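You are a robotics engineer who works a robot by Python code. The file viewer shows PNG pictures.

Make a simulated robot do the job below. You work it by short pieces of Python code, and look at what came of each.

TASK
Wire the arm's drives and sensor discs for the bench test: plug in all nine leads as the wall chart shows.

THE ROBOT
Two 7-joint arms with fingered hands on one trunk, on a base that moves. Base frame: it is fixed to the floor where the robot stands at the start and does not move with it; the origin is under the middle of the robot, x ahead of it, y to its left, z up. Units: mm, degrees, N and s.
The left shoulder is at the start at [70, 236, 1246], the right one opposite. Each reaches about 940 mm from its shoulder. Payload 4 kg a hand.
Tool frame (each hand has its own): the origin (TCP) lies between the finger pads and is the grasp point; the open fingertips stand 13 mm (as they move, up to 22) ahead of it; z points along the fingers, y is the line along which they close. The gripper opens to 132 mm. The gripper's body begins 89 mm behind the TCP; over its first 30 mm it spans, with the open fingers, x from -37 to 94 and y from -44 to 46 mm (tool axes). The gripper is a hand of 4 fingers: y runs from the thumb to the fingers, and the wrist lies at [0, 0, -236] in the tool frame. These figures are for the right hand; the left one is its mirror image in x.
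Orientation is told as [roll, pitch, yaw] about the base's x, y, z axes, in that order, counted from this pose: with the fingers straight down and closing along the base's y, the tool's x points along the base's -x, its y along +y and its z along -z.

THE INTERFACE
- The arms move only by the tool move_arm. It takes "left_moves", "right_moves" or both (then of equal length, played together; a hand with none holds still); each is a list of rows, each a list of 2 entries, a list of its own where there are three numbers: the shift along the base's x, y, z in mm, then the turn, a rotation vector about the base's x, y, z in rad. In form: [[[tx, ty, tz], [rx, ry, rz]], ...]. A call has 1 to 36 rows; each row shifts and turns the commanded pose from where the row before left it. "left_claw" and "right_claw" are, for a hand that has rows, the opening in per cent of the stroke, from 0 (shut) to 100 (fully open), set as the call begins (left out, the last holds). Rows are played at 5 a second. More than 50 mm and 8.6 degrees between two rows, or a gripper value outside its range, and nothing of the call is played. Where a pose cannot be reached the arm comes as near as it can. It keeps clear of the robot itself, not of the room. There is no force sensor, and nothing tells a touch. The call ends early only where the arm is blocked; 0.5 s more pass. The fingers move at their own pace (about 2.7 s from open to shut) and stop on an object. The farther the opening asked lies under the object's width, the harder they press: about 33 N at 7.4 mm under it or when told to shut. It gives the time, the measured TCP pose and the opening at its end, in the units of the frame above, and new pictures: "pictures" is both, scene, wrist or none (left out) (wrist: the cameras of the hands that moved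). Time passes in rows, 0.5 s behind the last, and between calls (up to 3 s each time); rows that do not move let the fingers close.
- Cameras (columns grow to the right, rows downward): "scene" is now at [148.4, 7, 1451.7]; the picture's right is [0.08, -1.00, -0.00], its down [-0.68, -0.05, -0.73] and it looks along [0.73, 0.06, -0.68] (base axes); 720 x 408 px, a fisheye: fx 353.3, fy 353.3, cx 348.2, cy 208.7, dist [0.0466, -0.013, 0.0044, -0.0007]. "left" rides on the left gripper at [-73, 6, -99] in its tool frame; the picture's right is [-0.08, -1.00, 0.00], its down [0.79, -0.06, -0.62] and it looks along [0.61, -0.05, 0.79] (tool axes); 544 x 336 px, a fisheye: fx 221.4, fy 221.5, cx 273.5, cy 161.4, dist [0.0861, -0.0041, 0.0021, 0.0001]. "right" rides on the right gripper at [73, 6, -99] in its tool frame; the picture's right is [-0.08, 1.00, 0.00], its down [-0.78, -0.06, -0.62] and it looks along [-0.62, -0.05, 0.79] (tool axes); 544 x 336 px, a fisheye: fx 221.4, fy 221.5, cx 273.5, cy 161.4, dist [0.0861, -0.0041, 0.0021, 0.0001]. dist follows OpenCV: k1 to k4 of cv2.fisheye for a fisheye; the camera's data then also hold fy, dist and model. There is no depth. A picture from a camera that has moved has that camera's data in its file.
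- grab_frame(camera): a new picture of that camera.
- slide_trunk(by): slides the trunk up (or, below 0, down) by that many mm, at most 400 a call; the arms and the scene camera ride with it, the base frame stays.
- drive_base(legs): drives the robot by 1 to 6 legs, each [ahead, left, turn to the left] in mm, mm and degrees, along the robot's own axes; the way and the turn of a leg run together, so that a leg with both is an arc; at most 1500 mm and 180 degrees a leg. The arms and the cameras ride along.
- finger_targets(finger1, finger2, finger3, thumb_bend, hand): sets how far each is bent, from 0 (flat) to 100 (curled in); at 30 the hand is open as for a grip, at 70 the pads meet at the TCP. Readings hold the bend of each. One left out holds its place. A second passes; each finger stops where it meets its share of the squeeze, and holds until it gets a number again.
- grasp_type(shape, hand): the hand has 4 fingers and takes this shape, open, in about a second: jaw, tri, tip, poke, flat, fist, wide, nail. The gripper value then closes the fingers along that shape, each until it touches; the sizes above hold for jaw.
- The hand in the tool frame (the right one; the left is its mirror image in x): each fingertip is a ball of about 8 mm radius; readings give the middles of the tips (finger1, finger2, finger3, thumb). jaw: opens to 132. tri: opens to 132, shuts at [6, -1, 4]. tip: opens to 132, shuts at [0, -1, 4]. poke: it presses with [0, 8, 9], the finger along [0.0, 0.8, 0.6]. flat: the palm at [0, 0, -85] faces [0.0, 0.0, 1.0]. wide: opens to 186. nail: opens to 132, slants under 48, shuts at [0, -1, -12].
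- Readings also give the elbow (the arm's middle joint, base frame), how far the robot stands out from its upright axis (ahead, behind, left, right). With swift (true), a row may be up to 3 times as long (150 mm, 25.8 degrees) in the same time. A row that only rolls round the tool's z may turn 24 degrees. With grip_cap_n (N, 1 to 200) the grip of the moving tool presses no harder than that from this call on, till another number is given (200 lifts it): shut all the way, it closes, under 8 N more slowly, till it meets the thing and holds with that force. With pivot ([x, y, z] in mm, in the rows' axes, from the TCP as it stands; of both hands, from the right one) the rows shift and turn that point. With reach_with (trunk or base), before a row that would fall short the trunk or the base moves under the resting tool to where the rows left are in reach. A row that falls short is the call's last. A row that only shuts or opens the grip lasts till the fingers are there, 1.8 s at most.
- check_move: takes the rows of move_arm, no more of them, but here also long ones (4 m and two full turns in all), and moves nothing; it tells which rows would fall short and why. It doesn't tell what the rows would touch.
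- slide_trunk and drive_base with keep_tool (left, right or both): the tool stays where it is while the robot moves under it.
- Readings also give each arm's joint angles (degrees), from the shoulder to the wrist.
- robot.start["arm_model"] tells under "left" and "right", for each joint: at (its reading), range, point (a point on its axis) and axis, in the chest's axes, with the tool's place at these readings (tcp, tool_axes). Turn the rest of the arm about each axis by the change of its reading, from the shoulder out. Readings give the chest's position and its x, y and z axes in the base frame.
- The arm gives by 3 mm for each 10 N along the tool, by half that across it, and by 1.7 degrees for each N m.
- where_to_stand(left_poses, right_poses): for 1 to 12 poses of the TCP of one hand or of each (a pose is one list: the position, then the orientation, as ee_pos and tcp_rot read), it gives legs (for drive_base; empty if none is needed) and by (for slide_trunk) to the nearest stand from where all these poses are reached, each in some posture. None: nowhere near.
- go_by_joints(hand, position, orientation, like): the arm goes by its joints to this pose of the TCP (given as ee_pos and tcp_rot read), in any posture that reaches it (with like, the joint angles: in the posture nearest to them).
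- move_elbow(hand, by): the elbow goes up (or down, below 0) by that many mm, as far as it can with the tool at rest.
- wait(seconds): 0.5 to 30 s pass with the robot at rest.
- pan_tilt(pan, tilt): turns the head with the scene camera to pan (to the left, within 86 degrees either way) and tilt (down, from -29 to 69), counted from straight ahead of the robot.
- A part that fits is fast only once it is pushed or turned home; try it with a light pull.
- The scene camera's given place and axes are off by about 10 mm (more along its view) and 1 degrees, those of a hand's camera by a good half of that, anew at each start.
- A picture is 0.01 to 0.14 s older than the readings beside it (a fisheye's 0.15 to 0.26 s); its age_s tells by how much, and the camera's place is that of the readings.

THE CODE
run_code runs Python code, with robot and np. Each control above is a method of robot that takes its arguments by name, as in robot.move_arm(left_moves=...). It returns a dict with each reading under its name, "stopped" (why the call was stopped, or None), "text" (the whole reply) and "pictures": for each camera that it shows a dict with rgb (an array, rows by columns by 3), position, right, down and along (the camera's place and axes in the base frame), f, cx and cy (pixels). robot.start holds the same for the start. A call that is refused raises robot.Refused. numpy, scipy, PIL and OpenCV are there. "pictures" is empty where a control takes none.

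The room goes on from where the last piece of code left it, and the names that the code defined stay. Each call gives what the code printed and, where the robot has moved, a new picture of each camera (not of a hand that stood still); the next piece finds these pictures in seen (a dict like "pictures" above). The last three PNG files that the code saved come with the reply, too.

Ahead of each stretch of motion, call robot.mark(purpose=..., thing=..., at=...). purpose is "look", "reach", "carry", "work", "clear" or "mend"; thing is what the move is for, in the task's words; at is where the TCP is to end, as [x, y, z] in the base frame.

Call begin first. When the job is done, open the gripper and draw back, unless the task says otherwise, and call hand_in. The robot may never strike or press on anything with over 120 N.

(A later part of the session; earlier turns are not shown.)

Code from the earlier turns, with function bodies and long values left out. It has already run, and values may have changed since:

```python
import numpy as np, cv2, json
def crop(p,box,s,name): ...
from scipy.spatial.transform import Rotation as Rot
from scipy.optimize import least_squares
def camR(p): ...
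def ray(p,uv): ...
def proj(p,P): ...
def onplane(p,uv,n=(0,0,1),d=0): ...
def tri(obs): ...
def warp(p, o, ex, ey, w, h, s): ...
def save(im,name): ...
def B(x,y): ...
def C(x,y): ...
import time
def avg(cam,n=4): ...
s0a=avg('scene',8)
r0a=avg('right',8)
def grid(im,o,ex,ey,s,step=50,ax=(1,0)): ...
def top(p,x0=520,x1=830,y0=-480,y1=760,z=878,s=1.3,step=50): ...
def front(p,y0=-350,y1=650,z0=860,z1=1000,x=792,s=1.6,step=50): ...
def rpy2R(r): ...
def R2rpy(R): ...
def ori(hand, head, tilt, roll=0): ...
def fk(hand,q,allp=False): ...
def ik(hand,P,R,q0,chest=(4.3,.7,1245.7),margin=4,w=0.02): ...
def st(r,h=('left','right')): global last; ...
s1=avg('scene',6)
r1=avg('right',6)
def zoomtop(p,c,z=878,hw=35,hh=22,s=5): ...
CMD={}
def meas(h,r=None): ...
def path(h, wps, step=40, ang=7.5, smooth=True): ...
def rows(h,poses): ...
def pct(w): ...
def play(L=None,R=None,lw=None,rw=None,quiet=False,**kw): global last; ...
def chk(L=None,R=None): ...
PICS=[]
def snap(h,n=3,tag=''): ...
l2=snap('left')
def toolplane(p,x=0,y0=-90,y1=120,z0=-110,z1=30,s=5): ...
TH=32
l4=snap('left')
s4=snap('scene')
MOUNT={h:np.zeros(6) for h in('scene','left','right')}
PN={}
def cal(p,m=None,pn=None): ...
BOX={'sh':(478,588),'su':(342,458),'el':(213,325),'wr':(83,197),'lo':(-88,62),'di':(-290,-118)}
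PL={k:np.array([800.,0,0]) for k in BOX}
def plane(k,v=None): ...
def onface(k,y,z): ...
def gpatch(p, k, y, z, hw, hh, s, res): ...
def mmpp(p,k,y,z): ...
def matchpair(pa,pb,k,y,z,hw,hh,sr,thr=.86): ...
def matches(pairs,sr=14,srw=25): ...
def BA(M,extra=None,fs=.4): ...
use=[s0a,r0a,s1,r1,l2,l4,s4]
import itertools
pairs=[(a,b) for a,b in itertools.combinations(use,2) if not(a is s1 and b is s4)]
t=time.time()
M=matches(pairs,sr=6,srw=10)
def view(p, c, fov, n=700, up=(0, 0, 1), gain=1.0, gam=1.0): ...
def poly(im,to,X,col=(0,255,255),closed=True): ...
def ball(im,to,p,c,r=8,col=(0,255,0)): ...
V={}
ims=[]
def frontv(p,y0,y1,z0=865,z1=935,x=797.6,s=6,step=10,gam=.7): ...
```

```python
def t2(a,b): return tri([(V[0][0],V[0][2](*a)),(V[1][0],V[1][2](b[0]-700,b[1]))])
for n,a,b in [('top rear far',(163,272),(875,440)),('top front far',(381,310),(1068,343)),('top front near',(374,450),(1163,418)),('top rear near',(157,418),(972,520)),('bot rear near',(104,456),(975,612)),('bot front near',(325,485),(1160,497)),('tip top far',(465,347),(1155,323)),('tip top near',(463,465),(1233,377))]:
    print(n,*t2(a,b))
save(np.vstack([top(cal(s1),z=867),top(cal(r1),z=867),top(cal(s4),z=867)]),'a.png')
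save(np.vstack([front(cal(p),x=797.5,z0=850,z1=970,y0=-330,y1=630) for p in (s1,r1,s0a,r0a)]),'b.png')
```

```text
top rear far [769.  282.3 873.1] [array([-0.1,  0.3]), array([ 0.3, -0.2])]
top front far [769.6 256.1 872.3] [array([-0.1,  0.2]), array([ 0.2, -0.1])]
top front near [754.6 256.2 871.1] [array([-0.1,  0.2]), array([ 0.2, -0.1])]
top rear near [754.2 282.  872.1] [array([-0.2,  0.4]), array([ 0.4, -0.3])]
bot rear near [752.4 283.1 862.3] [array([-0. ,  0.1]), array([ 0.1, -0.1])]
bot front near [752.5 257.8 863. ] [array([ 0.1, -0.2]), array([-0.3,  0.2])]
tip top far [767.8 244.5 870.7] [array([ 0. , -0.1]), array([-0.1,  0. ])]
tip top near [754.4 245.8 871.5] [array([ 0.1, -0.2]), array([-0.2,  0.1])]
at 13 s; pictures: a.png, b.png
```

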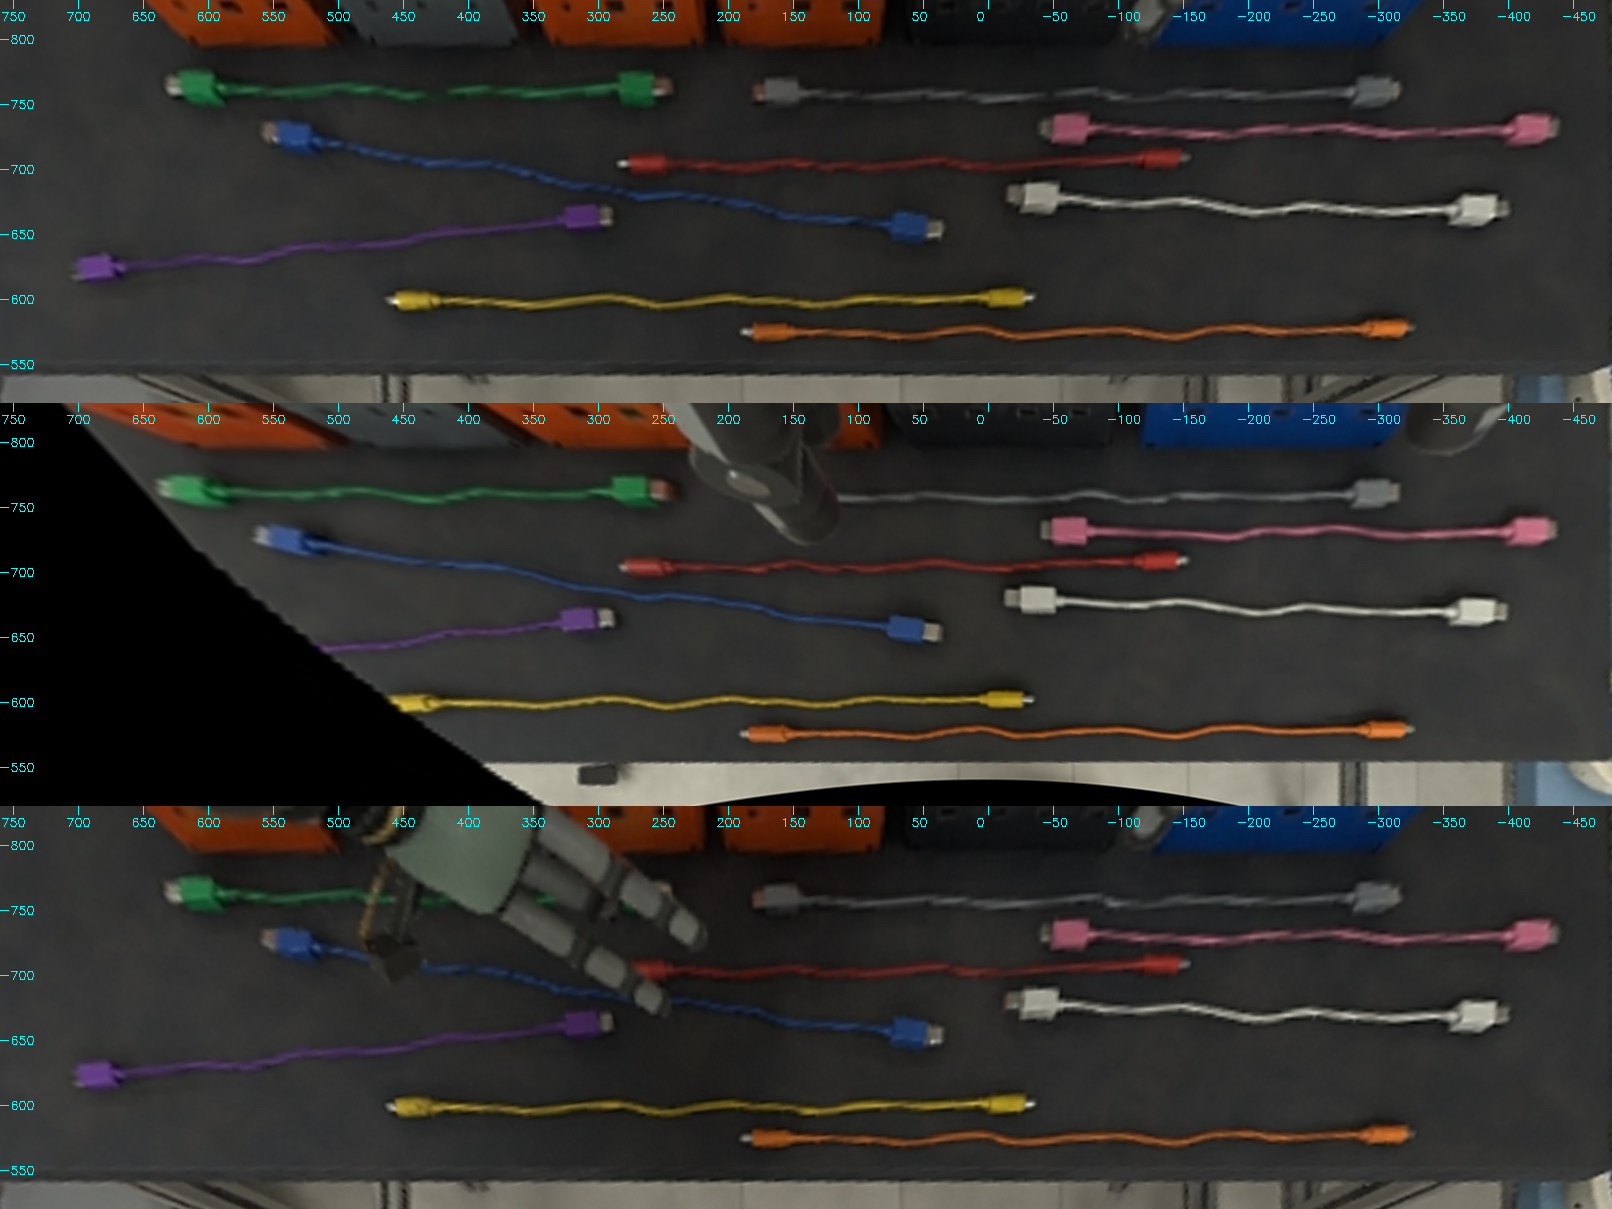

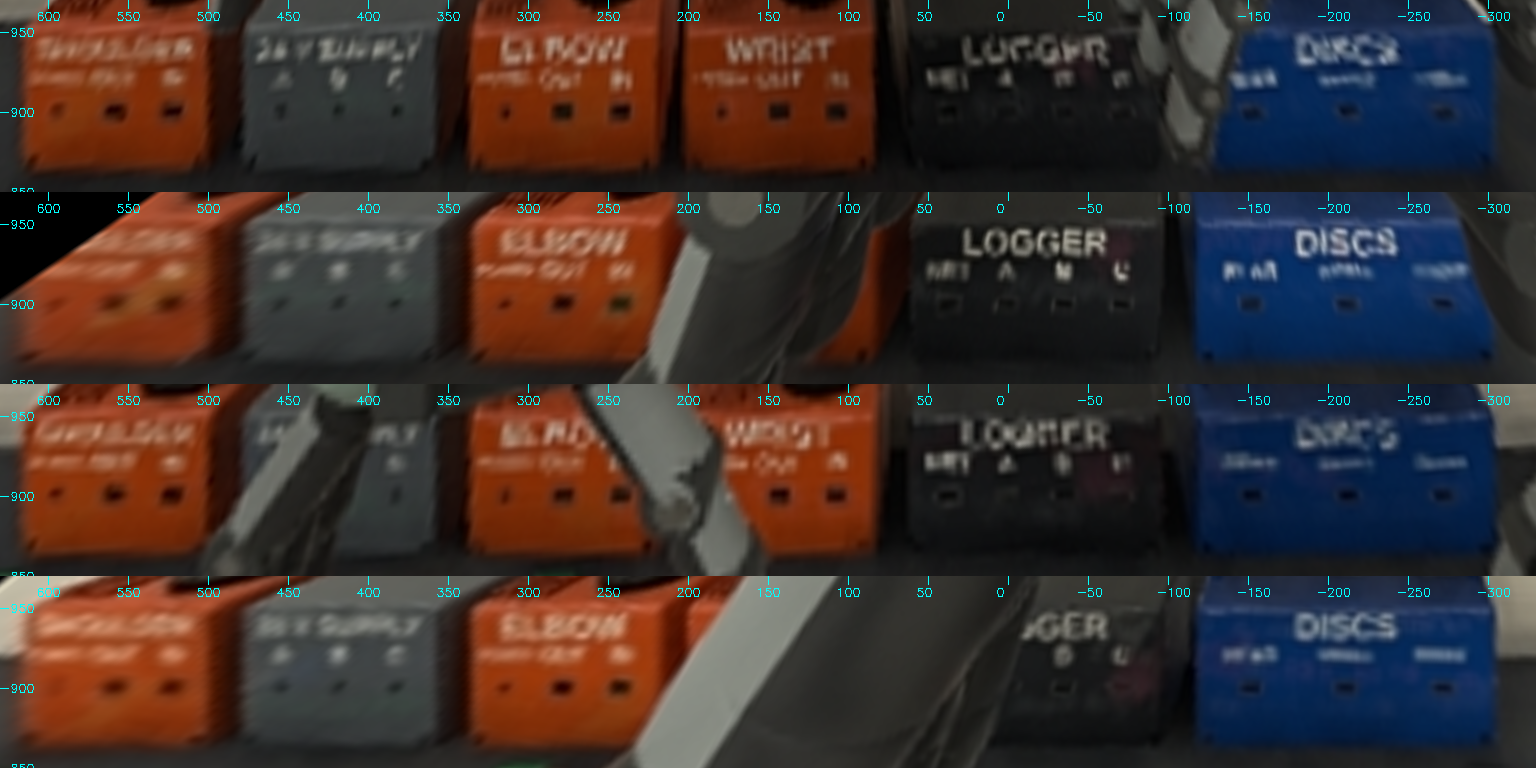

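```python
q=cal(l4); P,R=l4['P'],l4['R']
for n,uv,x in [('thDIP',(903,424),-10),('thPIP',(1062,545),-11),('fDIP',(476,398),-8.5),('fPIP',(347,522),-9.5),('sDIP',(158,320),-31.5),('sPIP',(148,430),-32.5)]:
    uv=(np.array(uv)+.5)/2.6-.5; X=onplane(q,uv,R[:,0],R[:,0]@P+x); print(n,R.T@(X-P))
print(l4['tips'])
q=cal(l2); P,R=l2['P'],l2['R']
for n,uv,x in [('thDIP',(889,420),-10),('thPIP',(1052,540),-11),('fDIP',(493,395),-8.5),('fPIP',(358,518),-9.5)]:
    uv=(np.array(uv)+.5)/2.6-.5; X=onplane(q,uv,R[:,0],R[:,0]@P+x); print(n,R.T@(X-P))
print(l2['tips'])
print('cam in tool',l4['R'].T@(cal(l4)['position']-l4['P']))
```

```text
thDIP [-10.  -34.7 -15. ]
thPIP [-11.  -52.2 -43.8]
fDIP [ -8.5  40.6 -11.6]
fPIP [ -9.5  49.8 -43.6]
sDIP [-31.5  90.8 -25.4]
sPIP [-32.5  64.4 -53.4]
[[-22.4 102.4 -11.7]
 [ -0.3  25.6   4.4]
 [ 23.4 100.9 -11.3]
 [ -0.3 -27.    3.6]]
thDIP [-10.  -31.9 -13.6]
thPIP [-11.  -50.5 -42.4]
fDIP [-8.5 38.4 -9.9]
fPIP [ -9.5  49.1 -42.3]
[[-23.  101.8 -12.6]
 [ -0.1  20.4   4.4]
 [ 22.9 101.7 -12.4]
 [ -0.1 -24.1   4. ]]
cam in tool [-67.3   2.9 -92.2]
at 13 s; pictures: none, as the robot has not moved
```

```python
ZT=860.3; XF=797.6
BOX.update({'sh':(501,616),'su':(358,478),'el':(221,336),'wr':(86,201),'lo':(-92,60),'di':(-304,-118)})
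SOCK={'SH_P':594.5,'SH_O':558.5,'SH_I':522.5,'SU_A':454.5,'SU_B':418.5,'SU_C':382.5,'EL_P':314,'EL_O':278,'EL_I':242,'WR_P':179.5,'WR_O':143.5,'WR_I':107.5,'LO_N':38,'LO_A':2,'LO_B':-34,'LO_C':-70,'DI_R':-151,'DI_M':-211,'DI_F':-271}
def caps(h,w):
    sx=1 if h=='right' else -1; d=(w-28.5)/2
    th=[(0,-24-d,4,9),(0,-32-.85*d,-14,9.5),(0,-50.5-.5*d,-42.5,11),(0,-36,-88,12)]
    f=[(0,20.4+d,4.4,8),(0,38.4+.8*d,-10,8.5),(0,49+.35*d,-42.5,9.5),(0,36,-88,10)]
    o={'thumb':th,'finger':f}
    for n,x in(('rear',23*sx),('front',-23*sx)): o[n]=[(x,102,-12,8),(x,88,-28,8.5),(x,63,-55,9.5),(x,36,-88,10)]
    o['cam']=[(80*sx,-10,-103,15),(80*sx,20,-103,15)]
    o['palm']=[(-15*sx,-22,-108,24),(-15*sx,22,-108,24)]
    return {k:np.concatenate([np.linspace(a,b,6) for a,b in zip(v,v[1:])]) for k,v in o.items()}
def clear(h,P,R,w):
    o={}
    for k,c in caps(h,w).items():
        X=P+c[:,:3]@R.T; db=1e9
        for b,(y0,y1) in BOX.items():
            lo=np.array([XF,y0,ZT]); hi=np.array([890,y1,1030 if b=='di' else 958]); db=min(db,(np.linalg.norm(np.maximum(np.maximum(lo-X,X-hi),0),axis=1)-c[:,3]).min())
        o[k]=(round(db,1),round((X[:,2]-c[:,3]).min()-ZT,1))
    return o
def pclear(h,ps,w):
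    cs=[clear(h,p,R,w) for p,R in ps]; print('clear (box,table)',{k:(float(min(c[k][0] for c in cs)),float(min(c[k][1] for c in cs))) for k in cs[0]})
BIAS={'left':np.zeros(3),'right':np.zeros(3)}
def rebias(h): BIAS[h]=meas(h)[0]-CMD[h][0]
def at(h,X,R,t=(0,-1,4.2)): return (np.array(X,float)-R@np.array(t,float)-BIAS[h],R)
def true(h,ps): return [(p+BIAS[h],R) for p,R in ps]
rebias('left'); h='left'; tt=(0,-27,3.6)
R1=ori(h,-47,TH); R2=ori(h,-62,TH)
a=path(h,[at(h,(778,281,900),R1,tt)],step=18); sv=CMD[h]
CMD[h]=a[-1]; b=path(h,[at(h,(780.5,279.5,880),R1,tt),at(h,(780.5,279.5,870.3),R1,tt)],step=7)
CMD[h]=b[-1]; c=path(h,[at(h,(761,279.5,870.3),R2,tt)],step=4,ang=4); CMD[h]=sv
pclear(h,true(h,a+b+c),35); chk(L=a+b+c); print(len(a),len(b),len(c))
robot.mark(purpose='reach',thing='green lead, right plug',at=list(b[-1][0]))
r=play(L=a+b); l5=snap('left')
q=cal(l5); im,to,bk=view(q,(765,265,868),120,(1000,700),gam=.7)
for i in(1,3): ball(im,to,q,l5['P']+l5['R']@l5['tips'][i])
poly(im,to,[(769.5,282.3,872.3),(769.5,256.2,872.3),(753.5,256.2,872.3),(753.5,282.3,872.3)])
save(im,'a.png')
```

```text
clear (box,table) {'thumb': (4.4, 0.7), 'finger': (45.9, 1.3), 'rear': (99.6, 3.0), 'front': (73.0, 27.4), 'cam': (95.0, 43.0), 'palm': (30.5, 88.6)}
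every row is in reach
left fingertips at the last pose, as now bent (base frame): [[634.0, 242.0, 872.0], [716.0, 253.0, 869.0], [654.0, 208.0, 895.0], [761.0, 279.0, 871.0]]
4 5 6
t 14.6 stopped None base [202.5, 127.5, 0.2] chest [204.7, 130.3, 1244.2]
left [760.9, 261.2, 875.8] [0.2, 32.0, 133.4] w 35.3 q [93.8, 49.7, -114.9, 113.1, -36.8, -13.1, 9.3]
 err left [ 0.1 -0.1  2. ] [-0.1  0.1  0.3] None
at 15 s; pictures: scene, left, a.png
```

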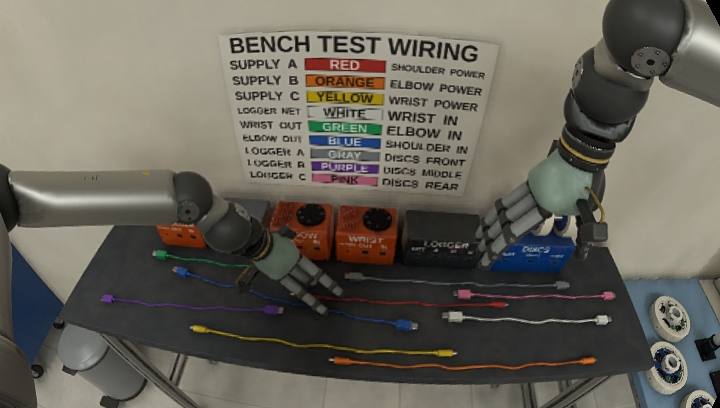

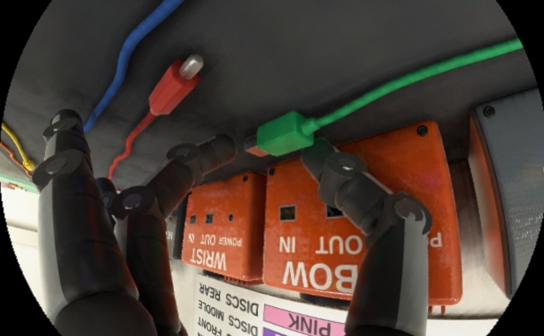

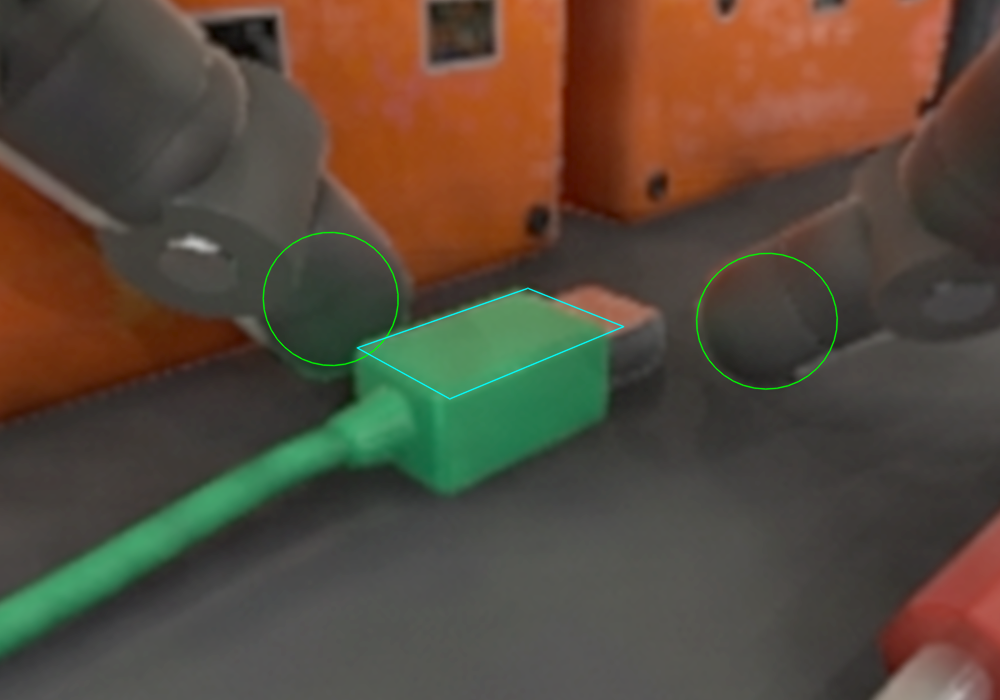

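```python
g=robot.grab_frame(camera='left'); print(g['text'])
print(last['left_fingertips'],last['left_bend'],last['left_elbow'])
print(l5['P']+l5['tips']@l5['R'].T)
print(g['pictures']['left']['position']-l5['position'], l5['R'].T@(l5['position']-l5['P']), l4['R'].T@(l4['position']-l4['P']),l2['R'].T@(l2['position']-l2['P']))
```

```text
taken
[[-22.4, 102.4, -11.7], [-0.3, 25.6, 4.4], [23.4, 100.9, -11.3], [0.0, -26.1, 2.7]] [0.0, 60.0, 2.0, 59.0] [519.7, 610.9, 1248.0]
[[669.1 209.3 874.2]
 [743.7 242.1 872. ]
 [697.  182.  898.1]
 [780.9 278.1 873.4]]
[0. 0. 0.] [-73.4   5.6 -98.4] [-74.2   5.5 -97.3] [-73.3   6.4 -98.7]
at 15 s; pictures: none, as the robot has not moved
```

```python
def camray(p,uv):
    q=dict(p); q['right'],q['down'],q['along']=np.eye(3); return ray(q,uv)
BALLS=[]  # (pic id, uv of ball centre, tool point)
def BA(M,fs=.35,verbose=True):
    ids=sorted({m[0] for m in M}|{m[1] for m in M}|{b[0] for b in BALLS}); ix={i:j for j,i in enumerate(ids)}; ks=list(PL); hs=list(MOUNT)
    ia=np.concatenate([[ix[m[0]]]*len(m[3]) for m in M]); ib=np.concatenate([[ix[m[1]]]*len(m[3]) for m in M]); ik_=np.concatenate([[ks.index(m[2])]*len(m[3]) for m in M])
    da=np.concatenate([camray(PICS[m[0]],m[3]) for m in M]); db=np.concatenate([camray(PICS[m[1]],m[4]) for m in M])
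    Rs=np.array([camR(PICS[i]) for i in ids]); Ps=np.array([PICS[i]['position'] for i in ids]); hi=np.array([hs.index(PICS[i]['hand']) for i in ids]); f=np.array([PICS[i]['f'] for i in ids])
    e1=np.cross(db,[0,1,0.]); e1/=np.linalg.norm(e1,axis=1)[:,None]; e2=np.cross(db,e1)
    cen=np.array([[np.mean(BOX[k]),920] if k in BOX else [150,1100] for k in ks]); nk=len(ks)
    x0=np.r_[np.concatenate([MOUNT[h] for h in hs]),np.concatenate([PL[k] for k in ks]),np.concatenate([PN.get(i,np.zeros(6)) for i in ids])]
    bi=np.array([ix[b[0]] for b in BALLS],int); bd=np.array([camray(PICS[b[0]],b[1])[0] for b in BALLS]).reshape(-1,3); bt=np.array([b[2] for b in BALLS]).reshape(-1,3)
    def res(x,raw=False):
        mo=x[:18].reshape(3,6); pl=x[18:18+3*nk].reshape(-1,3); pn=x[18+3*nk:].reshape(-1,6); t=mo[hi]+pn
        R=Rs@Rot.from_rotvec(np.radians(t[:,3:])).as_matrix(); P=Ps+np.einsum('nij,nj->ni',Rs,t[:,:3])
        n=np.c_[np.ones(nk),np.radians(pl[:,1:])]; d=(n*np.c_[pl[:,0],cen]).sum(1)
        w=np.einsum('nij,nj->ni',R[ia],da); X=P[ia]+w*((d[ik_]-(P[ia]*n[ik_]).sum(1))/(w*n[ik_]).sum(1))[:,None]
        c=np.einsum('nji,nj->ni',R[ib],X-P[ib]); c/=np.linalg.norm(c,axis=1)[:,None]
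        e=np.c_[(c*e1).sum(1),(c*e2).sum(1)]*f[ib][:,None]
        eb=[]
        for j,dd,tp in zip(bi,bd,bt):
            Rn,Pn=NOM[hs[hi[j]]]; m=mo[hi[j]]; Rc=Rn@Rot.from_rotvec(np.radians(m[3:])).as_matrix(); v=Rc.T@(tp-Pn-Rn@m[:3]); eb.append(np.cross(v,dd)[:2]/.5)
        eb=np.ravel(eb)
        if raw: return e,eb*.5
        e=e.ravel()/fs; e=e*np.sqrt(np.log1p(e**2/2+1e-12)/(e**2/2+1e-12))
        pr=[(mo/np.array([6,6,8,.7,.7,.7])*np.array([1,1.5,1.5])[:,None]).ravel(),(pn/np.array([.45,.45,.45,.08,.08,.08])).ravel(),(pl[:-1,0]-pl[:-1,0].mean())/.5,pl[:-1,1]/.2,pl[:,2]/.02,[pl[-1,1]/2],eb]
        return np.r_[e,np.concatenate(pr)]
    s=least_squares(res,x0,x_scale='jac',max_nfev=40); x=s.x
    MOUNT.update(zip(hs,x[:18].reshape(3,6))); PL.update(zip(ks,x[18:18+3*nk].reshape(-1,3))); PN.update(zip(ids,x[18+3*nk:].reshape(-1,6)))
    sd=np.sqrt(np.diag(np.linalg.inv(s.jac.T@s.jac))); e,eb=res(x,True)
    print('n',len(e),'median px',np.median(np.linalg.norm(e,axis=1)).round(2),'balls',eb)
    for i,h in enumerate(hs): print(h,np.round(MOUNT[h],2).tolist(),'sd',np.round(sd[6*i:6*i+6],2).tolist())
    print({k:np.round(v[:2],2).tolist() for k,v in PL.items()})
    if verbose: print({i:np.round(PN[i],1).tolist() for i in ids[-4:]})
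NOM={}
def renom():
    for h in('left','right'):
        ps=[p for p in PICS if p['hand']==h and 'P' in p]
        if ps: NOM[h]=(Rot.from_matrix(np.array([p['R'].T@camR(p) for p in ps])).mean().as_matrix(),np.mean([p['R'].T@(p['position']-p['P']) for p in ps],0))
def prep(p): p['gray']=cv2.cvtColor(p['rgb'],cv2.COLOR_RGB2GRAY).astype(np.float32)
_snap=snap
def snap(h,n=3,tag=''):
    p=_snap(h,n,tag); prep(p); return p
prep(l5); renom(); print(NOM)
BALLS.append((l5['id'],bk(765,320),np.array([-.3,25.5,4.7])))
q=cal(l4); im,to,bk4=view(q,l4['P'],100,(1000,450),up=-l4['R'][:,2])
BALLS.append((l4['id'],bk4(754,259),np.array([-.3,25.5,4.7])))
t=time.time()
M=matches(pairs+[(l5,p) for p in (l4,l2,s1,r1,r0a)],sr=5,srw=8); BA(M); print(time.time()-t)
save(np.vstack([frontv(l5,95,325,z0=855),frontv(l4,95,325,z0=855)]),'b.png')
```

```text
{'left': (array([[-0.1,  0.8,  0.6],
       [-1. , -0.1, -0. ],
       [ 0. , -0.6,  0.8]]), array([-73.5,   6. , -98.4]))}
n 390 median px 0.15 balls [ 0.4  0.2 -0.4 -0.2]
scene [1.28, 9.68, -12.43, 0.0, -0.46, -0.71] sd [1.76, 1.41, 1.52, 0.11, 0.12, 0.12]
left [3.29, 1.36, 8.83, 0.81, -0.18, 0.68] sd [0.42, 0.49, 0.9, 0.14, 0.09, 0.12]
right [2.51, -5.84, -8.63, 0.27, -0.41, 0.16] sd [1.52, 0.96, 1.21, 0.1, 0.13, 0.11]
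{'sh': [798.45, 0.01], 'su': [798.4, 0.1], 'el': [798.45, -0.0], 'wr': [798.6, 0.03], 'lo': [798.5, 0.02], 'di': [798.27, 0.0], 'wall': [893.5, -0.04]}
{9: [-0.5, 0.3, -0.6, -0.0, -0.0, 0.0], 10: [0.0, 0.1, 0.2, 0.0, 0.0, 0.0], 11: [0.5, -0.3, 0.5, 0.0, -0.0, 0.0], 12: [-0.3, 0.4, -0.3, -0.0, -0.1, 0.0]}
10.646194696426392
at 15 s; pictures: b.png
```

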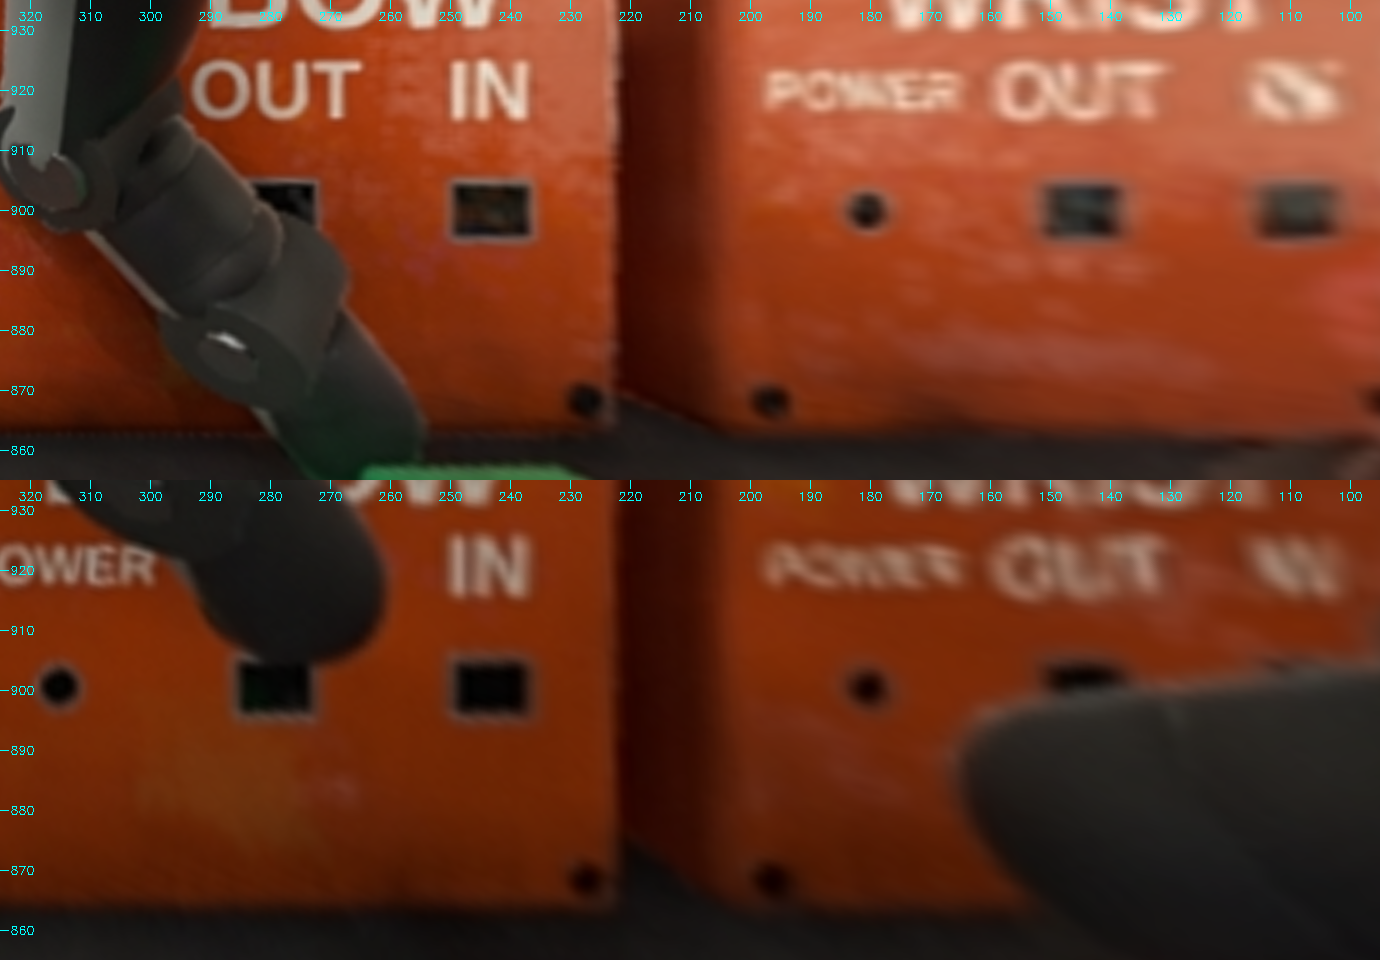

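```python
def pR(head,pitch=0,roll=0): return (Rot.from_euler('z',head,degrees=True)*Rot.from_euler('y',-pitch,degrees=True)*Rot.from_euler('x',roll,degrees=True)).as_matrix()
# plug frame: origin = centre of the body's front face, x to the tip, y left, z up ; far side of green R = +y
obs=[(l2,V[0][2],[((-1,1,1),(163,272)),((0,1,1),(381,310)),((0,-1,1),(374,450)),((-1,-1,1),(157,418)),((-1,-1,-1),(104,456)),((0,-1,-1),(325,485))]),
(l4,V[1][2],[((-1,1,1),(175,440)),((0,1,1),(368,343)),((0,-1,1),(463,418)),((-1,-1,1),(272,520)),((-1,-1,-1),(275,612)),((0,-1,-1),(460,497))]),
(l5,bk,[((-1,1,1),(357,352)),((0,1,1),(525,290)),((0,-1,1),(607,335)),((-1,-1,1),(448,402)),((-1,-1,-1),(448,495)),((0,-1,-1),(608,418))])]
def f(x):
    R=pR(x[3]); return np.concatenate([proj(cal(p),x[:3]+R@(np.array(c)*[x[4],x[5]/2,x[6]/2]))-b(*uv) for p,b,o in obs for c,uv in o])
s=least_squares(f,[761,256,866,-90,26,16,12]); print(s.x,np.abs(s.fun).mean(),np.sqrt(np.diag(np.linalg.inv(s.jac.T@s.jac)))*.5)
```

```text
[762.5 257.2 865.9 -90.3  25.1  15.5  11.5] 0.4202044166952936 [0.3 0.3 0.2 0.5 0.2 0.2 0.2]
at 15 s; pictures: none, as the robot has not moved
```

```python
XF=798.45; ZT=860.0
def caps(h,w):
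    sx=1 if h=='right' else -1; d=(w-28.5)/2
    th=[(0,-24-d,4,9.7),(0,-32-.85*d,-14,10),(0,-50.5-.5*d,-42.5,11.5),(0,-36,-88,12)]
    f=[(0,22.2+d,4.7,8),(0,38.4+.8*d,-10,8.5),(0,49+.35*d,-42.5,9.5),(0,36,-88,10)]
    o={'thumb':th,'finger':f}
    for n,x in(('rear',23*sx),('front',-23*sx)): o[n]=[(x,102,-12,8),(x,88,-28,8.5),(x,63,-55,9.5),(x,36,-88,10)]
    o['cam']=[(80*sx,-10,-103,15),(80*sx,20,-103,15)]
    o['palm']=[(-15*sx,-22,-108,24),(-15*sx,22,-108,24)]
    return {k:np.concatenate([np.linspace(a,b,6) for a,b in zip(v,v[1:])]) for k,v in o.items()}
rebias('left'); tt=(0,-27,4)
c=path(h,[at(h,(779,280,871),ori(h,-49,TH),tt),at(h,(761,280,871),R2,tt)],step=4,ang=4)
pclear(h,true(h,c),35)
robot.mark(purpose='work',thing='green lead, right plug',at=list(c[-1][0]))
r=play(L=c); l6=snap('left')
def look(p,c,fov=120,n=(1000,700),gam=.7,balls=True):
    q=cal(p); im,to,bk=view(q,c,fov,n,gam=gam)
    if balls and 'tips' in p:
        for i,rr in((1,8),(3,9.7)): ball(im,to,q,p['P']+p['R']@p['tips'][i],rr)
    return im,to,bk
im,to,bk=look(l6,(750,265,868)); save(im,'a.png')
```

```text
clear (box,table) {'thumb': (4.8, 1.3), 'finger': (49.9, 2.4), 'rear': (101.2, 4.4), 'front': (75.5, 28.8), 'cam': (95.9, 44.3), 'palm': (31.8, 89.9)}
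t 16.6 stopped None base [202.5, 127.5, 0.2] chest [204.4, 130.4, 1244.2]
left [737.5, 270.7, 875.4] [-0.7, 32.2, 117.7] w 34.8 q [94.5, 53.3, -116.1, 113.0, -35.9, -3.6, -7.1]
 err left [1.5 1.4 3.1] [ 0.1 -0.6  0.1] None
at 17 s; pictures: scene, left, a.png
```

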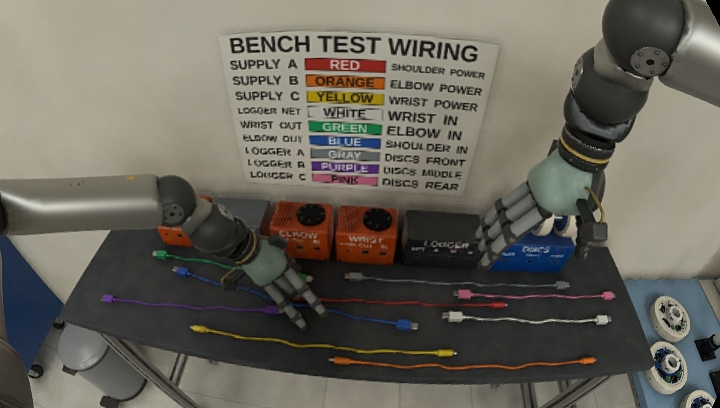

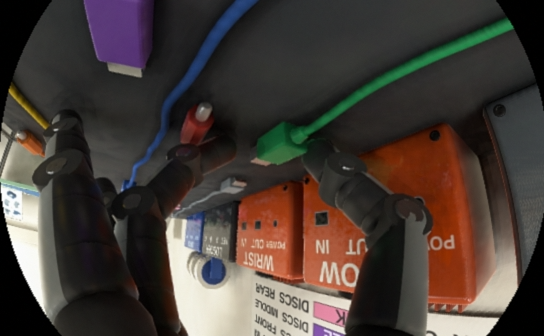

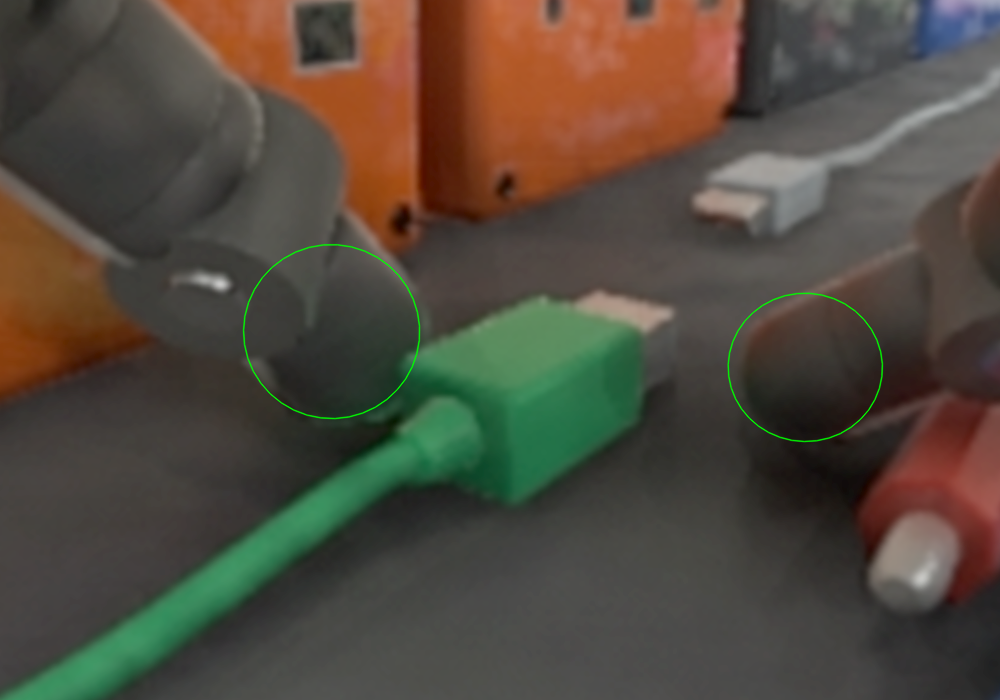

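```python
print(last['left_fingertips'],last['left_bend'])
r=robot.wait(seconds=1.0); st(r,('left',)); print(meas('left')[0]-CMD['left'][0], r['left_fingertips'],r['left_bend'])
l7=snap('left'); print(l7['position']-l6['position'], np.abs(l7['gray']-l6['gray']).mean())
print(l7['P']+l7['tips']@l7['R'].T)
im,to,bk=look(l7,(750,265,868),fov=200,n=(1400,700),gam=.55); save(im,'a.png')
crop(cv2.convertScaleAbs(l7['rgb'],alpha=2),(0,50,272,220),5,'b.png')
```

```text
[[-22.4, 102.4, -11.7], [-0.3, 25.6, 4.4], [23.4, 100.9, -11.3], [0.0, -26.1, 2.7]] [0.0, 60.0, 2.0, 60.0]
t 17.6 stopped None base [202.5, 127.5, 0.2] chest [204.4, 130.2, 1244.2]
left [734.9, 270.0, 874.8] [-0.7, 32.3, 118.1] w 33.4 q [94.5, 53.5, -116.1, 113.1, -35.7, -3.6, -7.0]
[-1.1  0.7  2.5] [[-22.4, 102.4, -11.7], [-0.3, 25.6, 4.4], [23.4, 100.9, -11.3], [0.4, -26.7, 3.6]] [0.0, 60.0, 2.0, 60.0]
[-0.8  1.1  0.7] 3.8534336
[[632.9 243.3 871.7]
 [713.4 256.  870.7]
 [652.6 209.7 895.8]
 [759.5 280.8 872.2]]
at 18 s; pictures: scene, a.png, b.png
```

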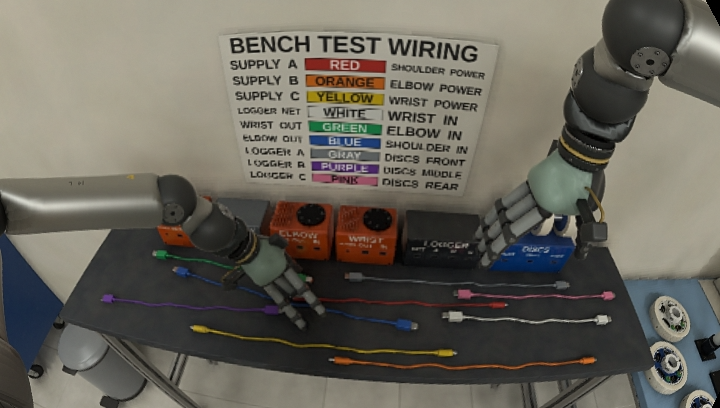

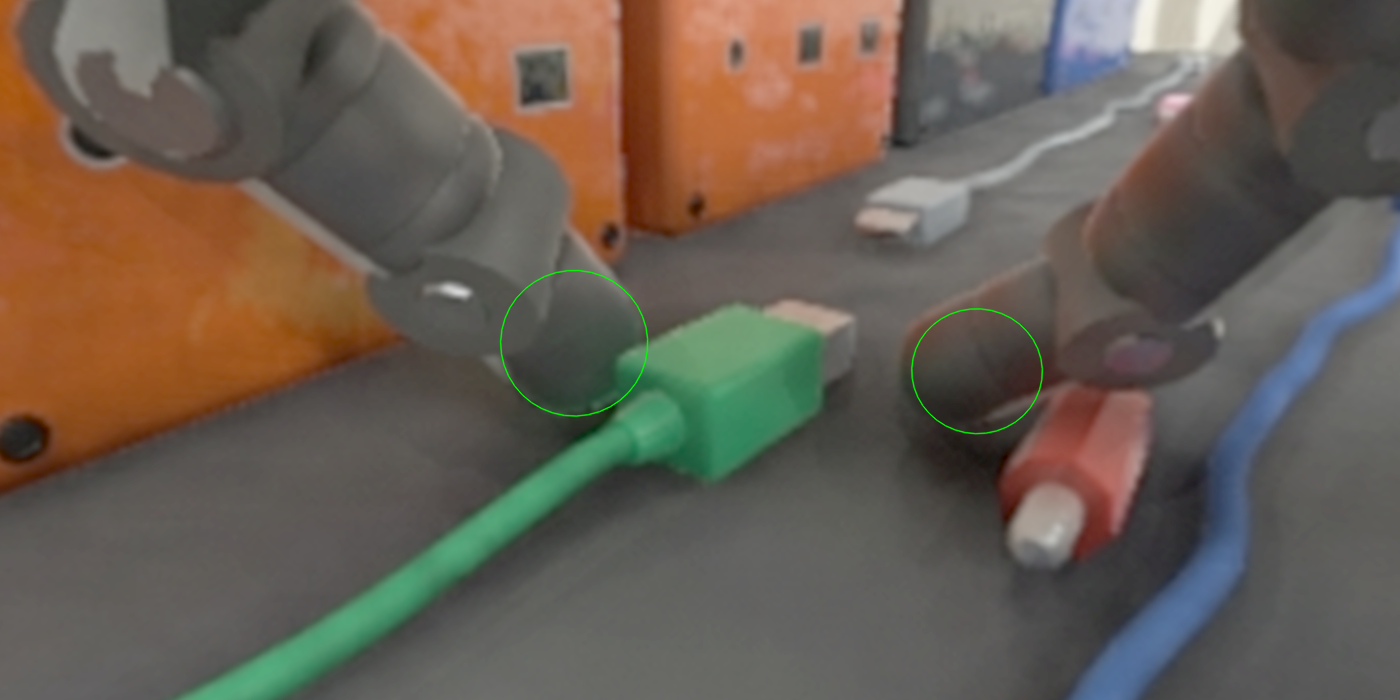

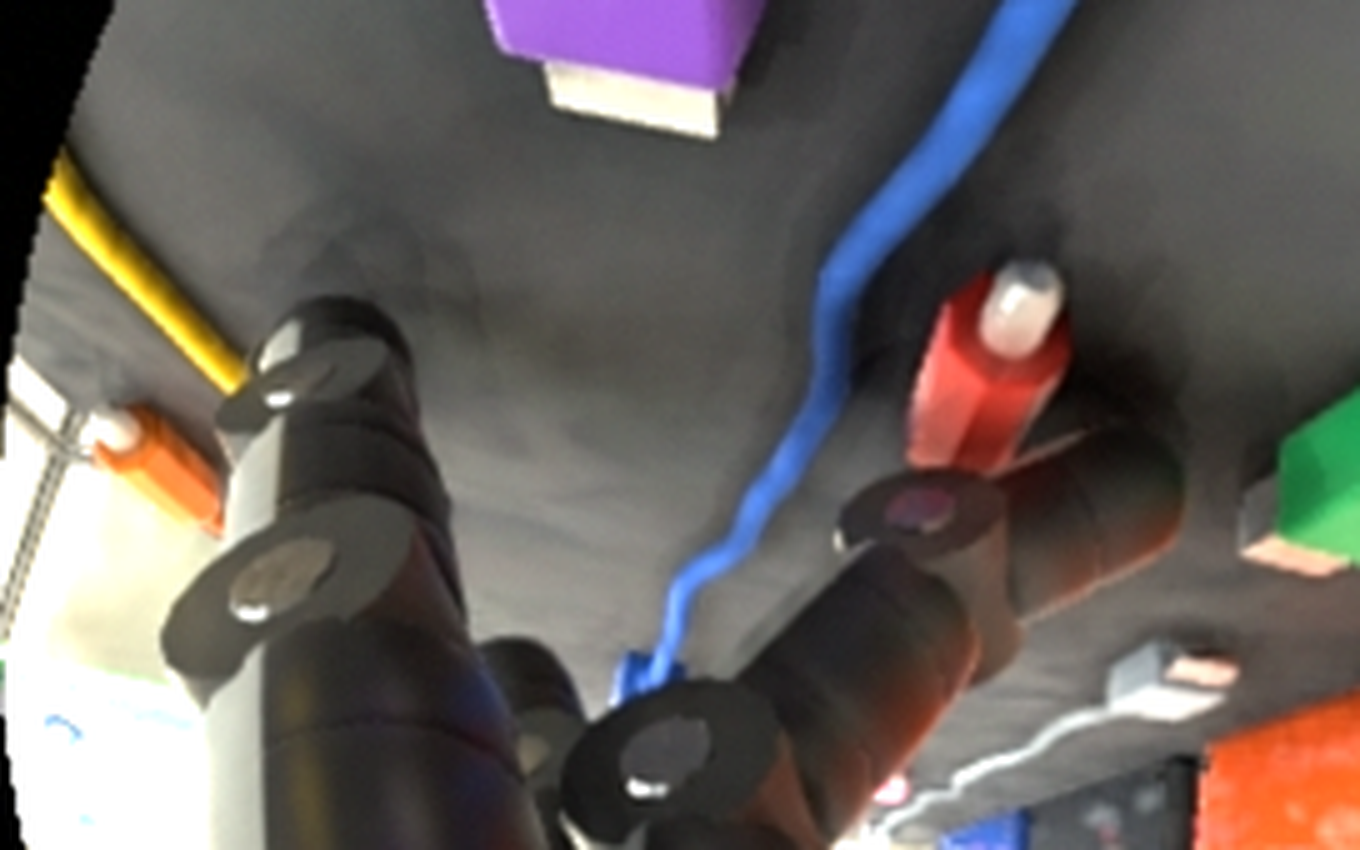

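```python
from scipy.ndimage import map_coordinates, gaussian_filter, gaussian_filter1d
def prism(sec,x0,x1):
    n=len(sec); Vx=[np.array([x,*s]) for x in(x0,x1) for s in sec]; N=[]
    for i in range(n):
        d=np.array(sec[(i+1)%n])-np.array(sec[i]); v=np.array([0,d[1],-d[0]]); N.append(v/np.linalg.norm(v))
    E=[]
    for i in range(n):
        j=(i+1)%n
        E+=[(Vx[i],Vx[j],N[i],np.array([-1.,0,0])),(Vx[n+i],Vx[n+j],N[i],np.array([1.,0,0])),(Vx[i],Vx[n+i],N[i],N[i-1])]
    planes=[(N[i],N[i]@Vx[i]) for i in range(n)]+[(np.array([-1.,0,0]),-x0),(np.array([1.,0,0]),x1)]
    return dict(E=E,planes=planes,n=n)
def rect(w,hh): return [(w/2,-hh/2),(w/2,hh/2),(-w/2,hh/2),(-w/2,-hh/2)]
def ngon(r,n): return [(r*np.cos(2*np.pi*i/n),r*np.sin(2*np.pi*i/n)) for i in range(n)]
DIM={'net':dict(L=25.5,W=15.8,H=11.8,tl=12,tw=12,th=8),'usb':dict(L=25.5,W=15.8,H=10,tl=9,tw=12,th=4.5),'pow':dict(L=25.5,W=12.6,H=11,tl=9,tw=5.5,th=5.5)}
def model(k,d=None):
    d=d or DIM[k]
    if k=='pow': return [prism(ngon(d['W']/2,6),-d['L'],0),prism(ngon(d['tw']/2,12),0,d['tl'])]
    return [prism(rect(d['W'],d['H']),-d['L'],0),prism(rect(d['tw'],d['th']),0,d['tl'])]
BOOT=prism(ngon(3.6,8),-45,-25.5)
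def hit(sol,c,X,eps=.15):
    D=X-c; t0=np.zeros(len(X)); t1=1-.5/np.linalg.norm(D,axis=1)
    for n,d in sol['planes']:
        den=D@n; t=(d-eps-c@n)/np.where(np.abs(den)<1e-9,1e-9,den)
        t0=np.where(den<0,np.maximum(t0,t),t0); t1=np.where(den>=0,np.minimum(t1,t),t1)
    return t0<t1
def samples(p,q,k,x,d=None,body_only=False):
    R=pR(*x[3:6]); c=R.T@(q['position']-x[:3]); ms=model(k,d); out=[]
    for si,s in enumerate(ms):
        if si and body_only: break
        for ei,(a,b,n1,n2) in enumerate(s['E']):
            v=c-(a+b)/2; v/=np.linalg.norm(v); f1,f2=n1@v,n2@v
            if max(f1,f2)<0.03: continue
            sil=min(f1,f2)<0.03
            if s['n']>6 and not sil: continue
            if si and max(a[0],b[0])<.1: continue
            L=np.linalg.norm(b-a); m=max(1,int(L/1.0))
            for u in (np.arange(m)+.5)/m:
                if L>5 and min(u,1-u)*L<1: continue
                out.append((si,ei,u,sil))
    X,T=spts(ms,out); ok=~hit(ms[0],c,X)&~hit(ms[1],c,X)&~hit(BOOT,c,X)
    if 'tips' in p:
        Xw=X@R.T+x[:3]; D=Xw-q['position']; Ln=np.linalg.norm(D,axis=1); D/=Ln[:,None]
        for nm,cc in caps(p['hand'],p['tips'][1][1]-p['tips'][3][1]-17.7).items():
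            if nm in('cam','palm'): continue
            C_=p['P']+cc[:,:3]@p['R'].T-q['position']; t=D@C_.T; ds=np.sqrt(np.maximum((C_**2).sum(1)-t**2,0))
            ok&=~((ds<cc[:,3]-.3)&(t<Ln[:,None]+2)&(t>0)).any(1)
    if k and x[0]+DIM[k]['tl']>XF: ok&=(X@R.T+x[:3])[:,0]<XF-.5
    return [o for o,g in zip(out,ok) if g]
def spts(ms,out):
    A=np.array([ms[o[0]]['E'][o[1]][0] for o in out]); Bb=np.array([ms[o[0]]['E'][o[1]][1] for o in out]); u=np.array([o[2] for o in out])[:,None]
    return A+u*(Bb-A),(Bb-A)/np.linalg.norm(Bb-A,axis=1)[:,None]
def edges(p,uv,tn,sr):
    if 'lin' not in p: p['lin']=[p['rgb'][...,i].astype(float) for i in range(3)]
    nr=np.c_[-tn[:,1],tn[:,0]]; s=np.arange(-sr-2,sr+2.01,.2); pr=0
    for o in(-.7,0,.7):
        g=uv[:,None]+s[None,:,None]*nr[:,None]+o*tn[:,None]
        pr=pr+np.stack([map_coordinates(I,[g[...,1],g[...,0]],order=1,mode='nearest') for I in p['lin']],-1)/3
    G=np.linalg.norm(gaussian_filter1d(pr,3,axis=1,order=1),axis=2)*5
    Wt=G*np.exp(-.5*(s/(sr*.9))**2); Wt[:,:10]=0; Wt[:,-10:]=0
    pk=(G>=np.roll(G,1,1))&(G>=np.roll(G,-1,1)); Wt=Wt*pk; i=np.clip(Wt.argmax(1),1,len(s)-2); r_=np.arange(len(uv))
    den=G[r_,i-1]-2*G[r_,i]+G[r_,i+1]; off=s[i]+.2*np.clip(.5*(G[r_,i-1]-G[r_,i+1])/np.where(den==0,-1,den),-1,1)
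    return uv+off[:,None]*nr,nr,np.clip((G[r_,i]-2)/12,0,1)*(Wt.max(1)>0)
def fit(ps,k,x0,sd=(5,5,.3,10,.5,.5),srs=(5,3,2,1.5,1.2),free=(),prior=None,body_only=False,xs=None):
    x0=np.array(x0,float); x=np.r_[x0 if xs is None else xs,[DIM[k][n] for n in free]]; qs=[cal(p) for p in ps]
    dd=lambda x:{**DIM[k],**dict(zip(free,x[6:]))}
    for sr in srs:
        dat=[]
        for p,q in zip(ps,qs):
            o=samples(p,q,k,x,dd(x),body_only)
            if not o: continue
            X,T=spts(model(k,dd(x)),o); R=pR(*x[3:6]); uv=proj(q,X@R.T+x[:3]); tn=proj(q,(X+.3*T)@R.T+x[:3])-uv; ln=np.linalg.norm(tn,axis=1); tn/=ln[:,None]
            e,nr,w=edges(p,uv,tn,sr); w=w*np.sqrt(np.clip(ln/.3/2,0,1))*np.array([1 if a[3] else .7 for a in o]); dat.append((q,o,e,nr,w))
        def f(x,raw=False):
            R=pR(*x[3:6]); ms=model(k,dd(x)); r_=[((proj(q,spts(ms,o)[0]@R.T+x[:3])-e)*nr).sum(1) for q,o,e,nr,w in dat]; r_=np.concatenate(r_); w=np.concatenate([a[4] for a in dat])
            if raw: return r_,w
            c=sr/3; r_=r_*np.sqrt(np.log1p((r_/c)**2+1e-12)/((r_/c)**2+1e-12))
            return np.r_[r_*w/.5,(x[:6]-x0)/np.array(sd),[(x[6+i]-DIM[k][n])/2 for i,n in enumerate(free)],prior(x) if prior else []]
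        s=least_squares(f,x); x=s.x
    r_,w=f(x,True); sdv=np.sqrt(np.diag(np.linalg.inv(s.jac.T@s.jac)))
    print('fit',k,np.round(x,2).tolist(),'sd',np.round(sdv,2).tolist(),'inl %.2f'%(w[np.abs(r_)<.5].sum()/w.sum()),'W %.0f'%w.sum())
    return x
def drawplug(im,to,p,k,x,col=(0,255,255),d=None):
    q=cal(p); o=samples(p,q,k,x,d); X,T=spts(model(k,d),o); R=pR(*x[3:6])
    for a in to(X@R.T+x[:3]): cv2.circle(im,tuple(np.round(a*16).astype(int)),20,col,-1,cv2.LINE_AA,4)
def show(p,k,x,fov=70,n=(700,500),balls=True,gam=.7):
    im,to,bk=look(p,x[:3]+pR(*x[3:6])@[-7,0,0],fov,n,balls=balls,gam=gam); drawplug(im,to,p,k,x); return im
x=fit([l2,l4,l5],'net',[762.5,257.2,866,-90,0,0],sd=(5,5,3,5,.3,.3),free=('L','W','H','tl','tw','th'))
DIM['net'].update(zip(('L','W','H','tl','tw','th'),x[6:]))
q=cal(l7); X=onplane(q,[bk(742,303),bk(820,335),bk(708,382),bk(618,357)],d=872); print(X)
g=(X[0]+X[1])/2; dv=g-(X[2]+X[3])/2
xg=fit([l7],'net',[g[0],g[1],866,np.degrees(np.arctan2(dv[1],dv[0])),0,0],sd=(5,5,1,10,2,5))
save(np.hstack([show(l5,'net',x),show(l7,'net',xg)]),'a.png')
```

```text
fit net [762.1, 258.25, 866.74, -89.93, 0.04, 0.26, 25.05, 15.78, 11.59, 12.18, 12.7, 7.29] sd [0.14, 0.17, 0.11, 0.41, 0.26, 0.27, 0.17, 0.15, 0.13, 0.24, 0.25, 0.24] inl 0.86 W 302
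[[749.7 254.3 872. ]
 [734.1 259.2 872. ]
 [738.1 280.6 872. ]
 [752.  280.8 872. ]]
fit net [740.78, 259.23, 867.39, -93.25, -0.15, 2.47] sd [0.27, 0.52, 0.23, 0.53, 0.36, 0.82] inl 0.78 W 101
at 18 s; pictures: a.png
```

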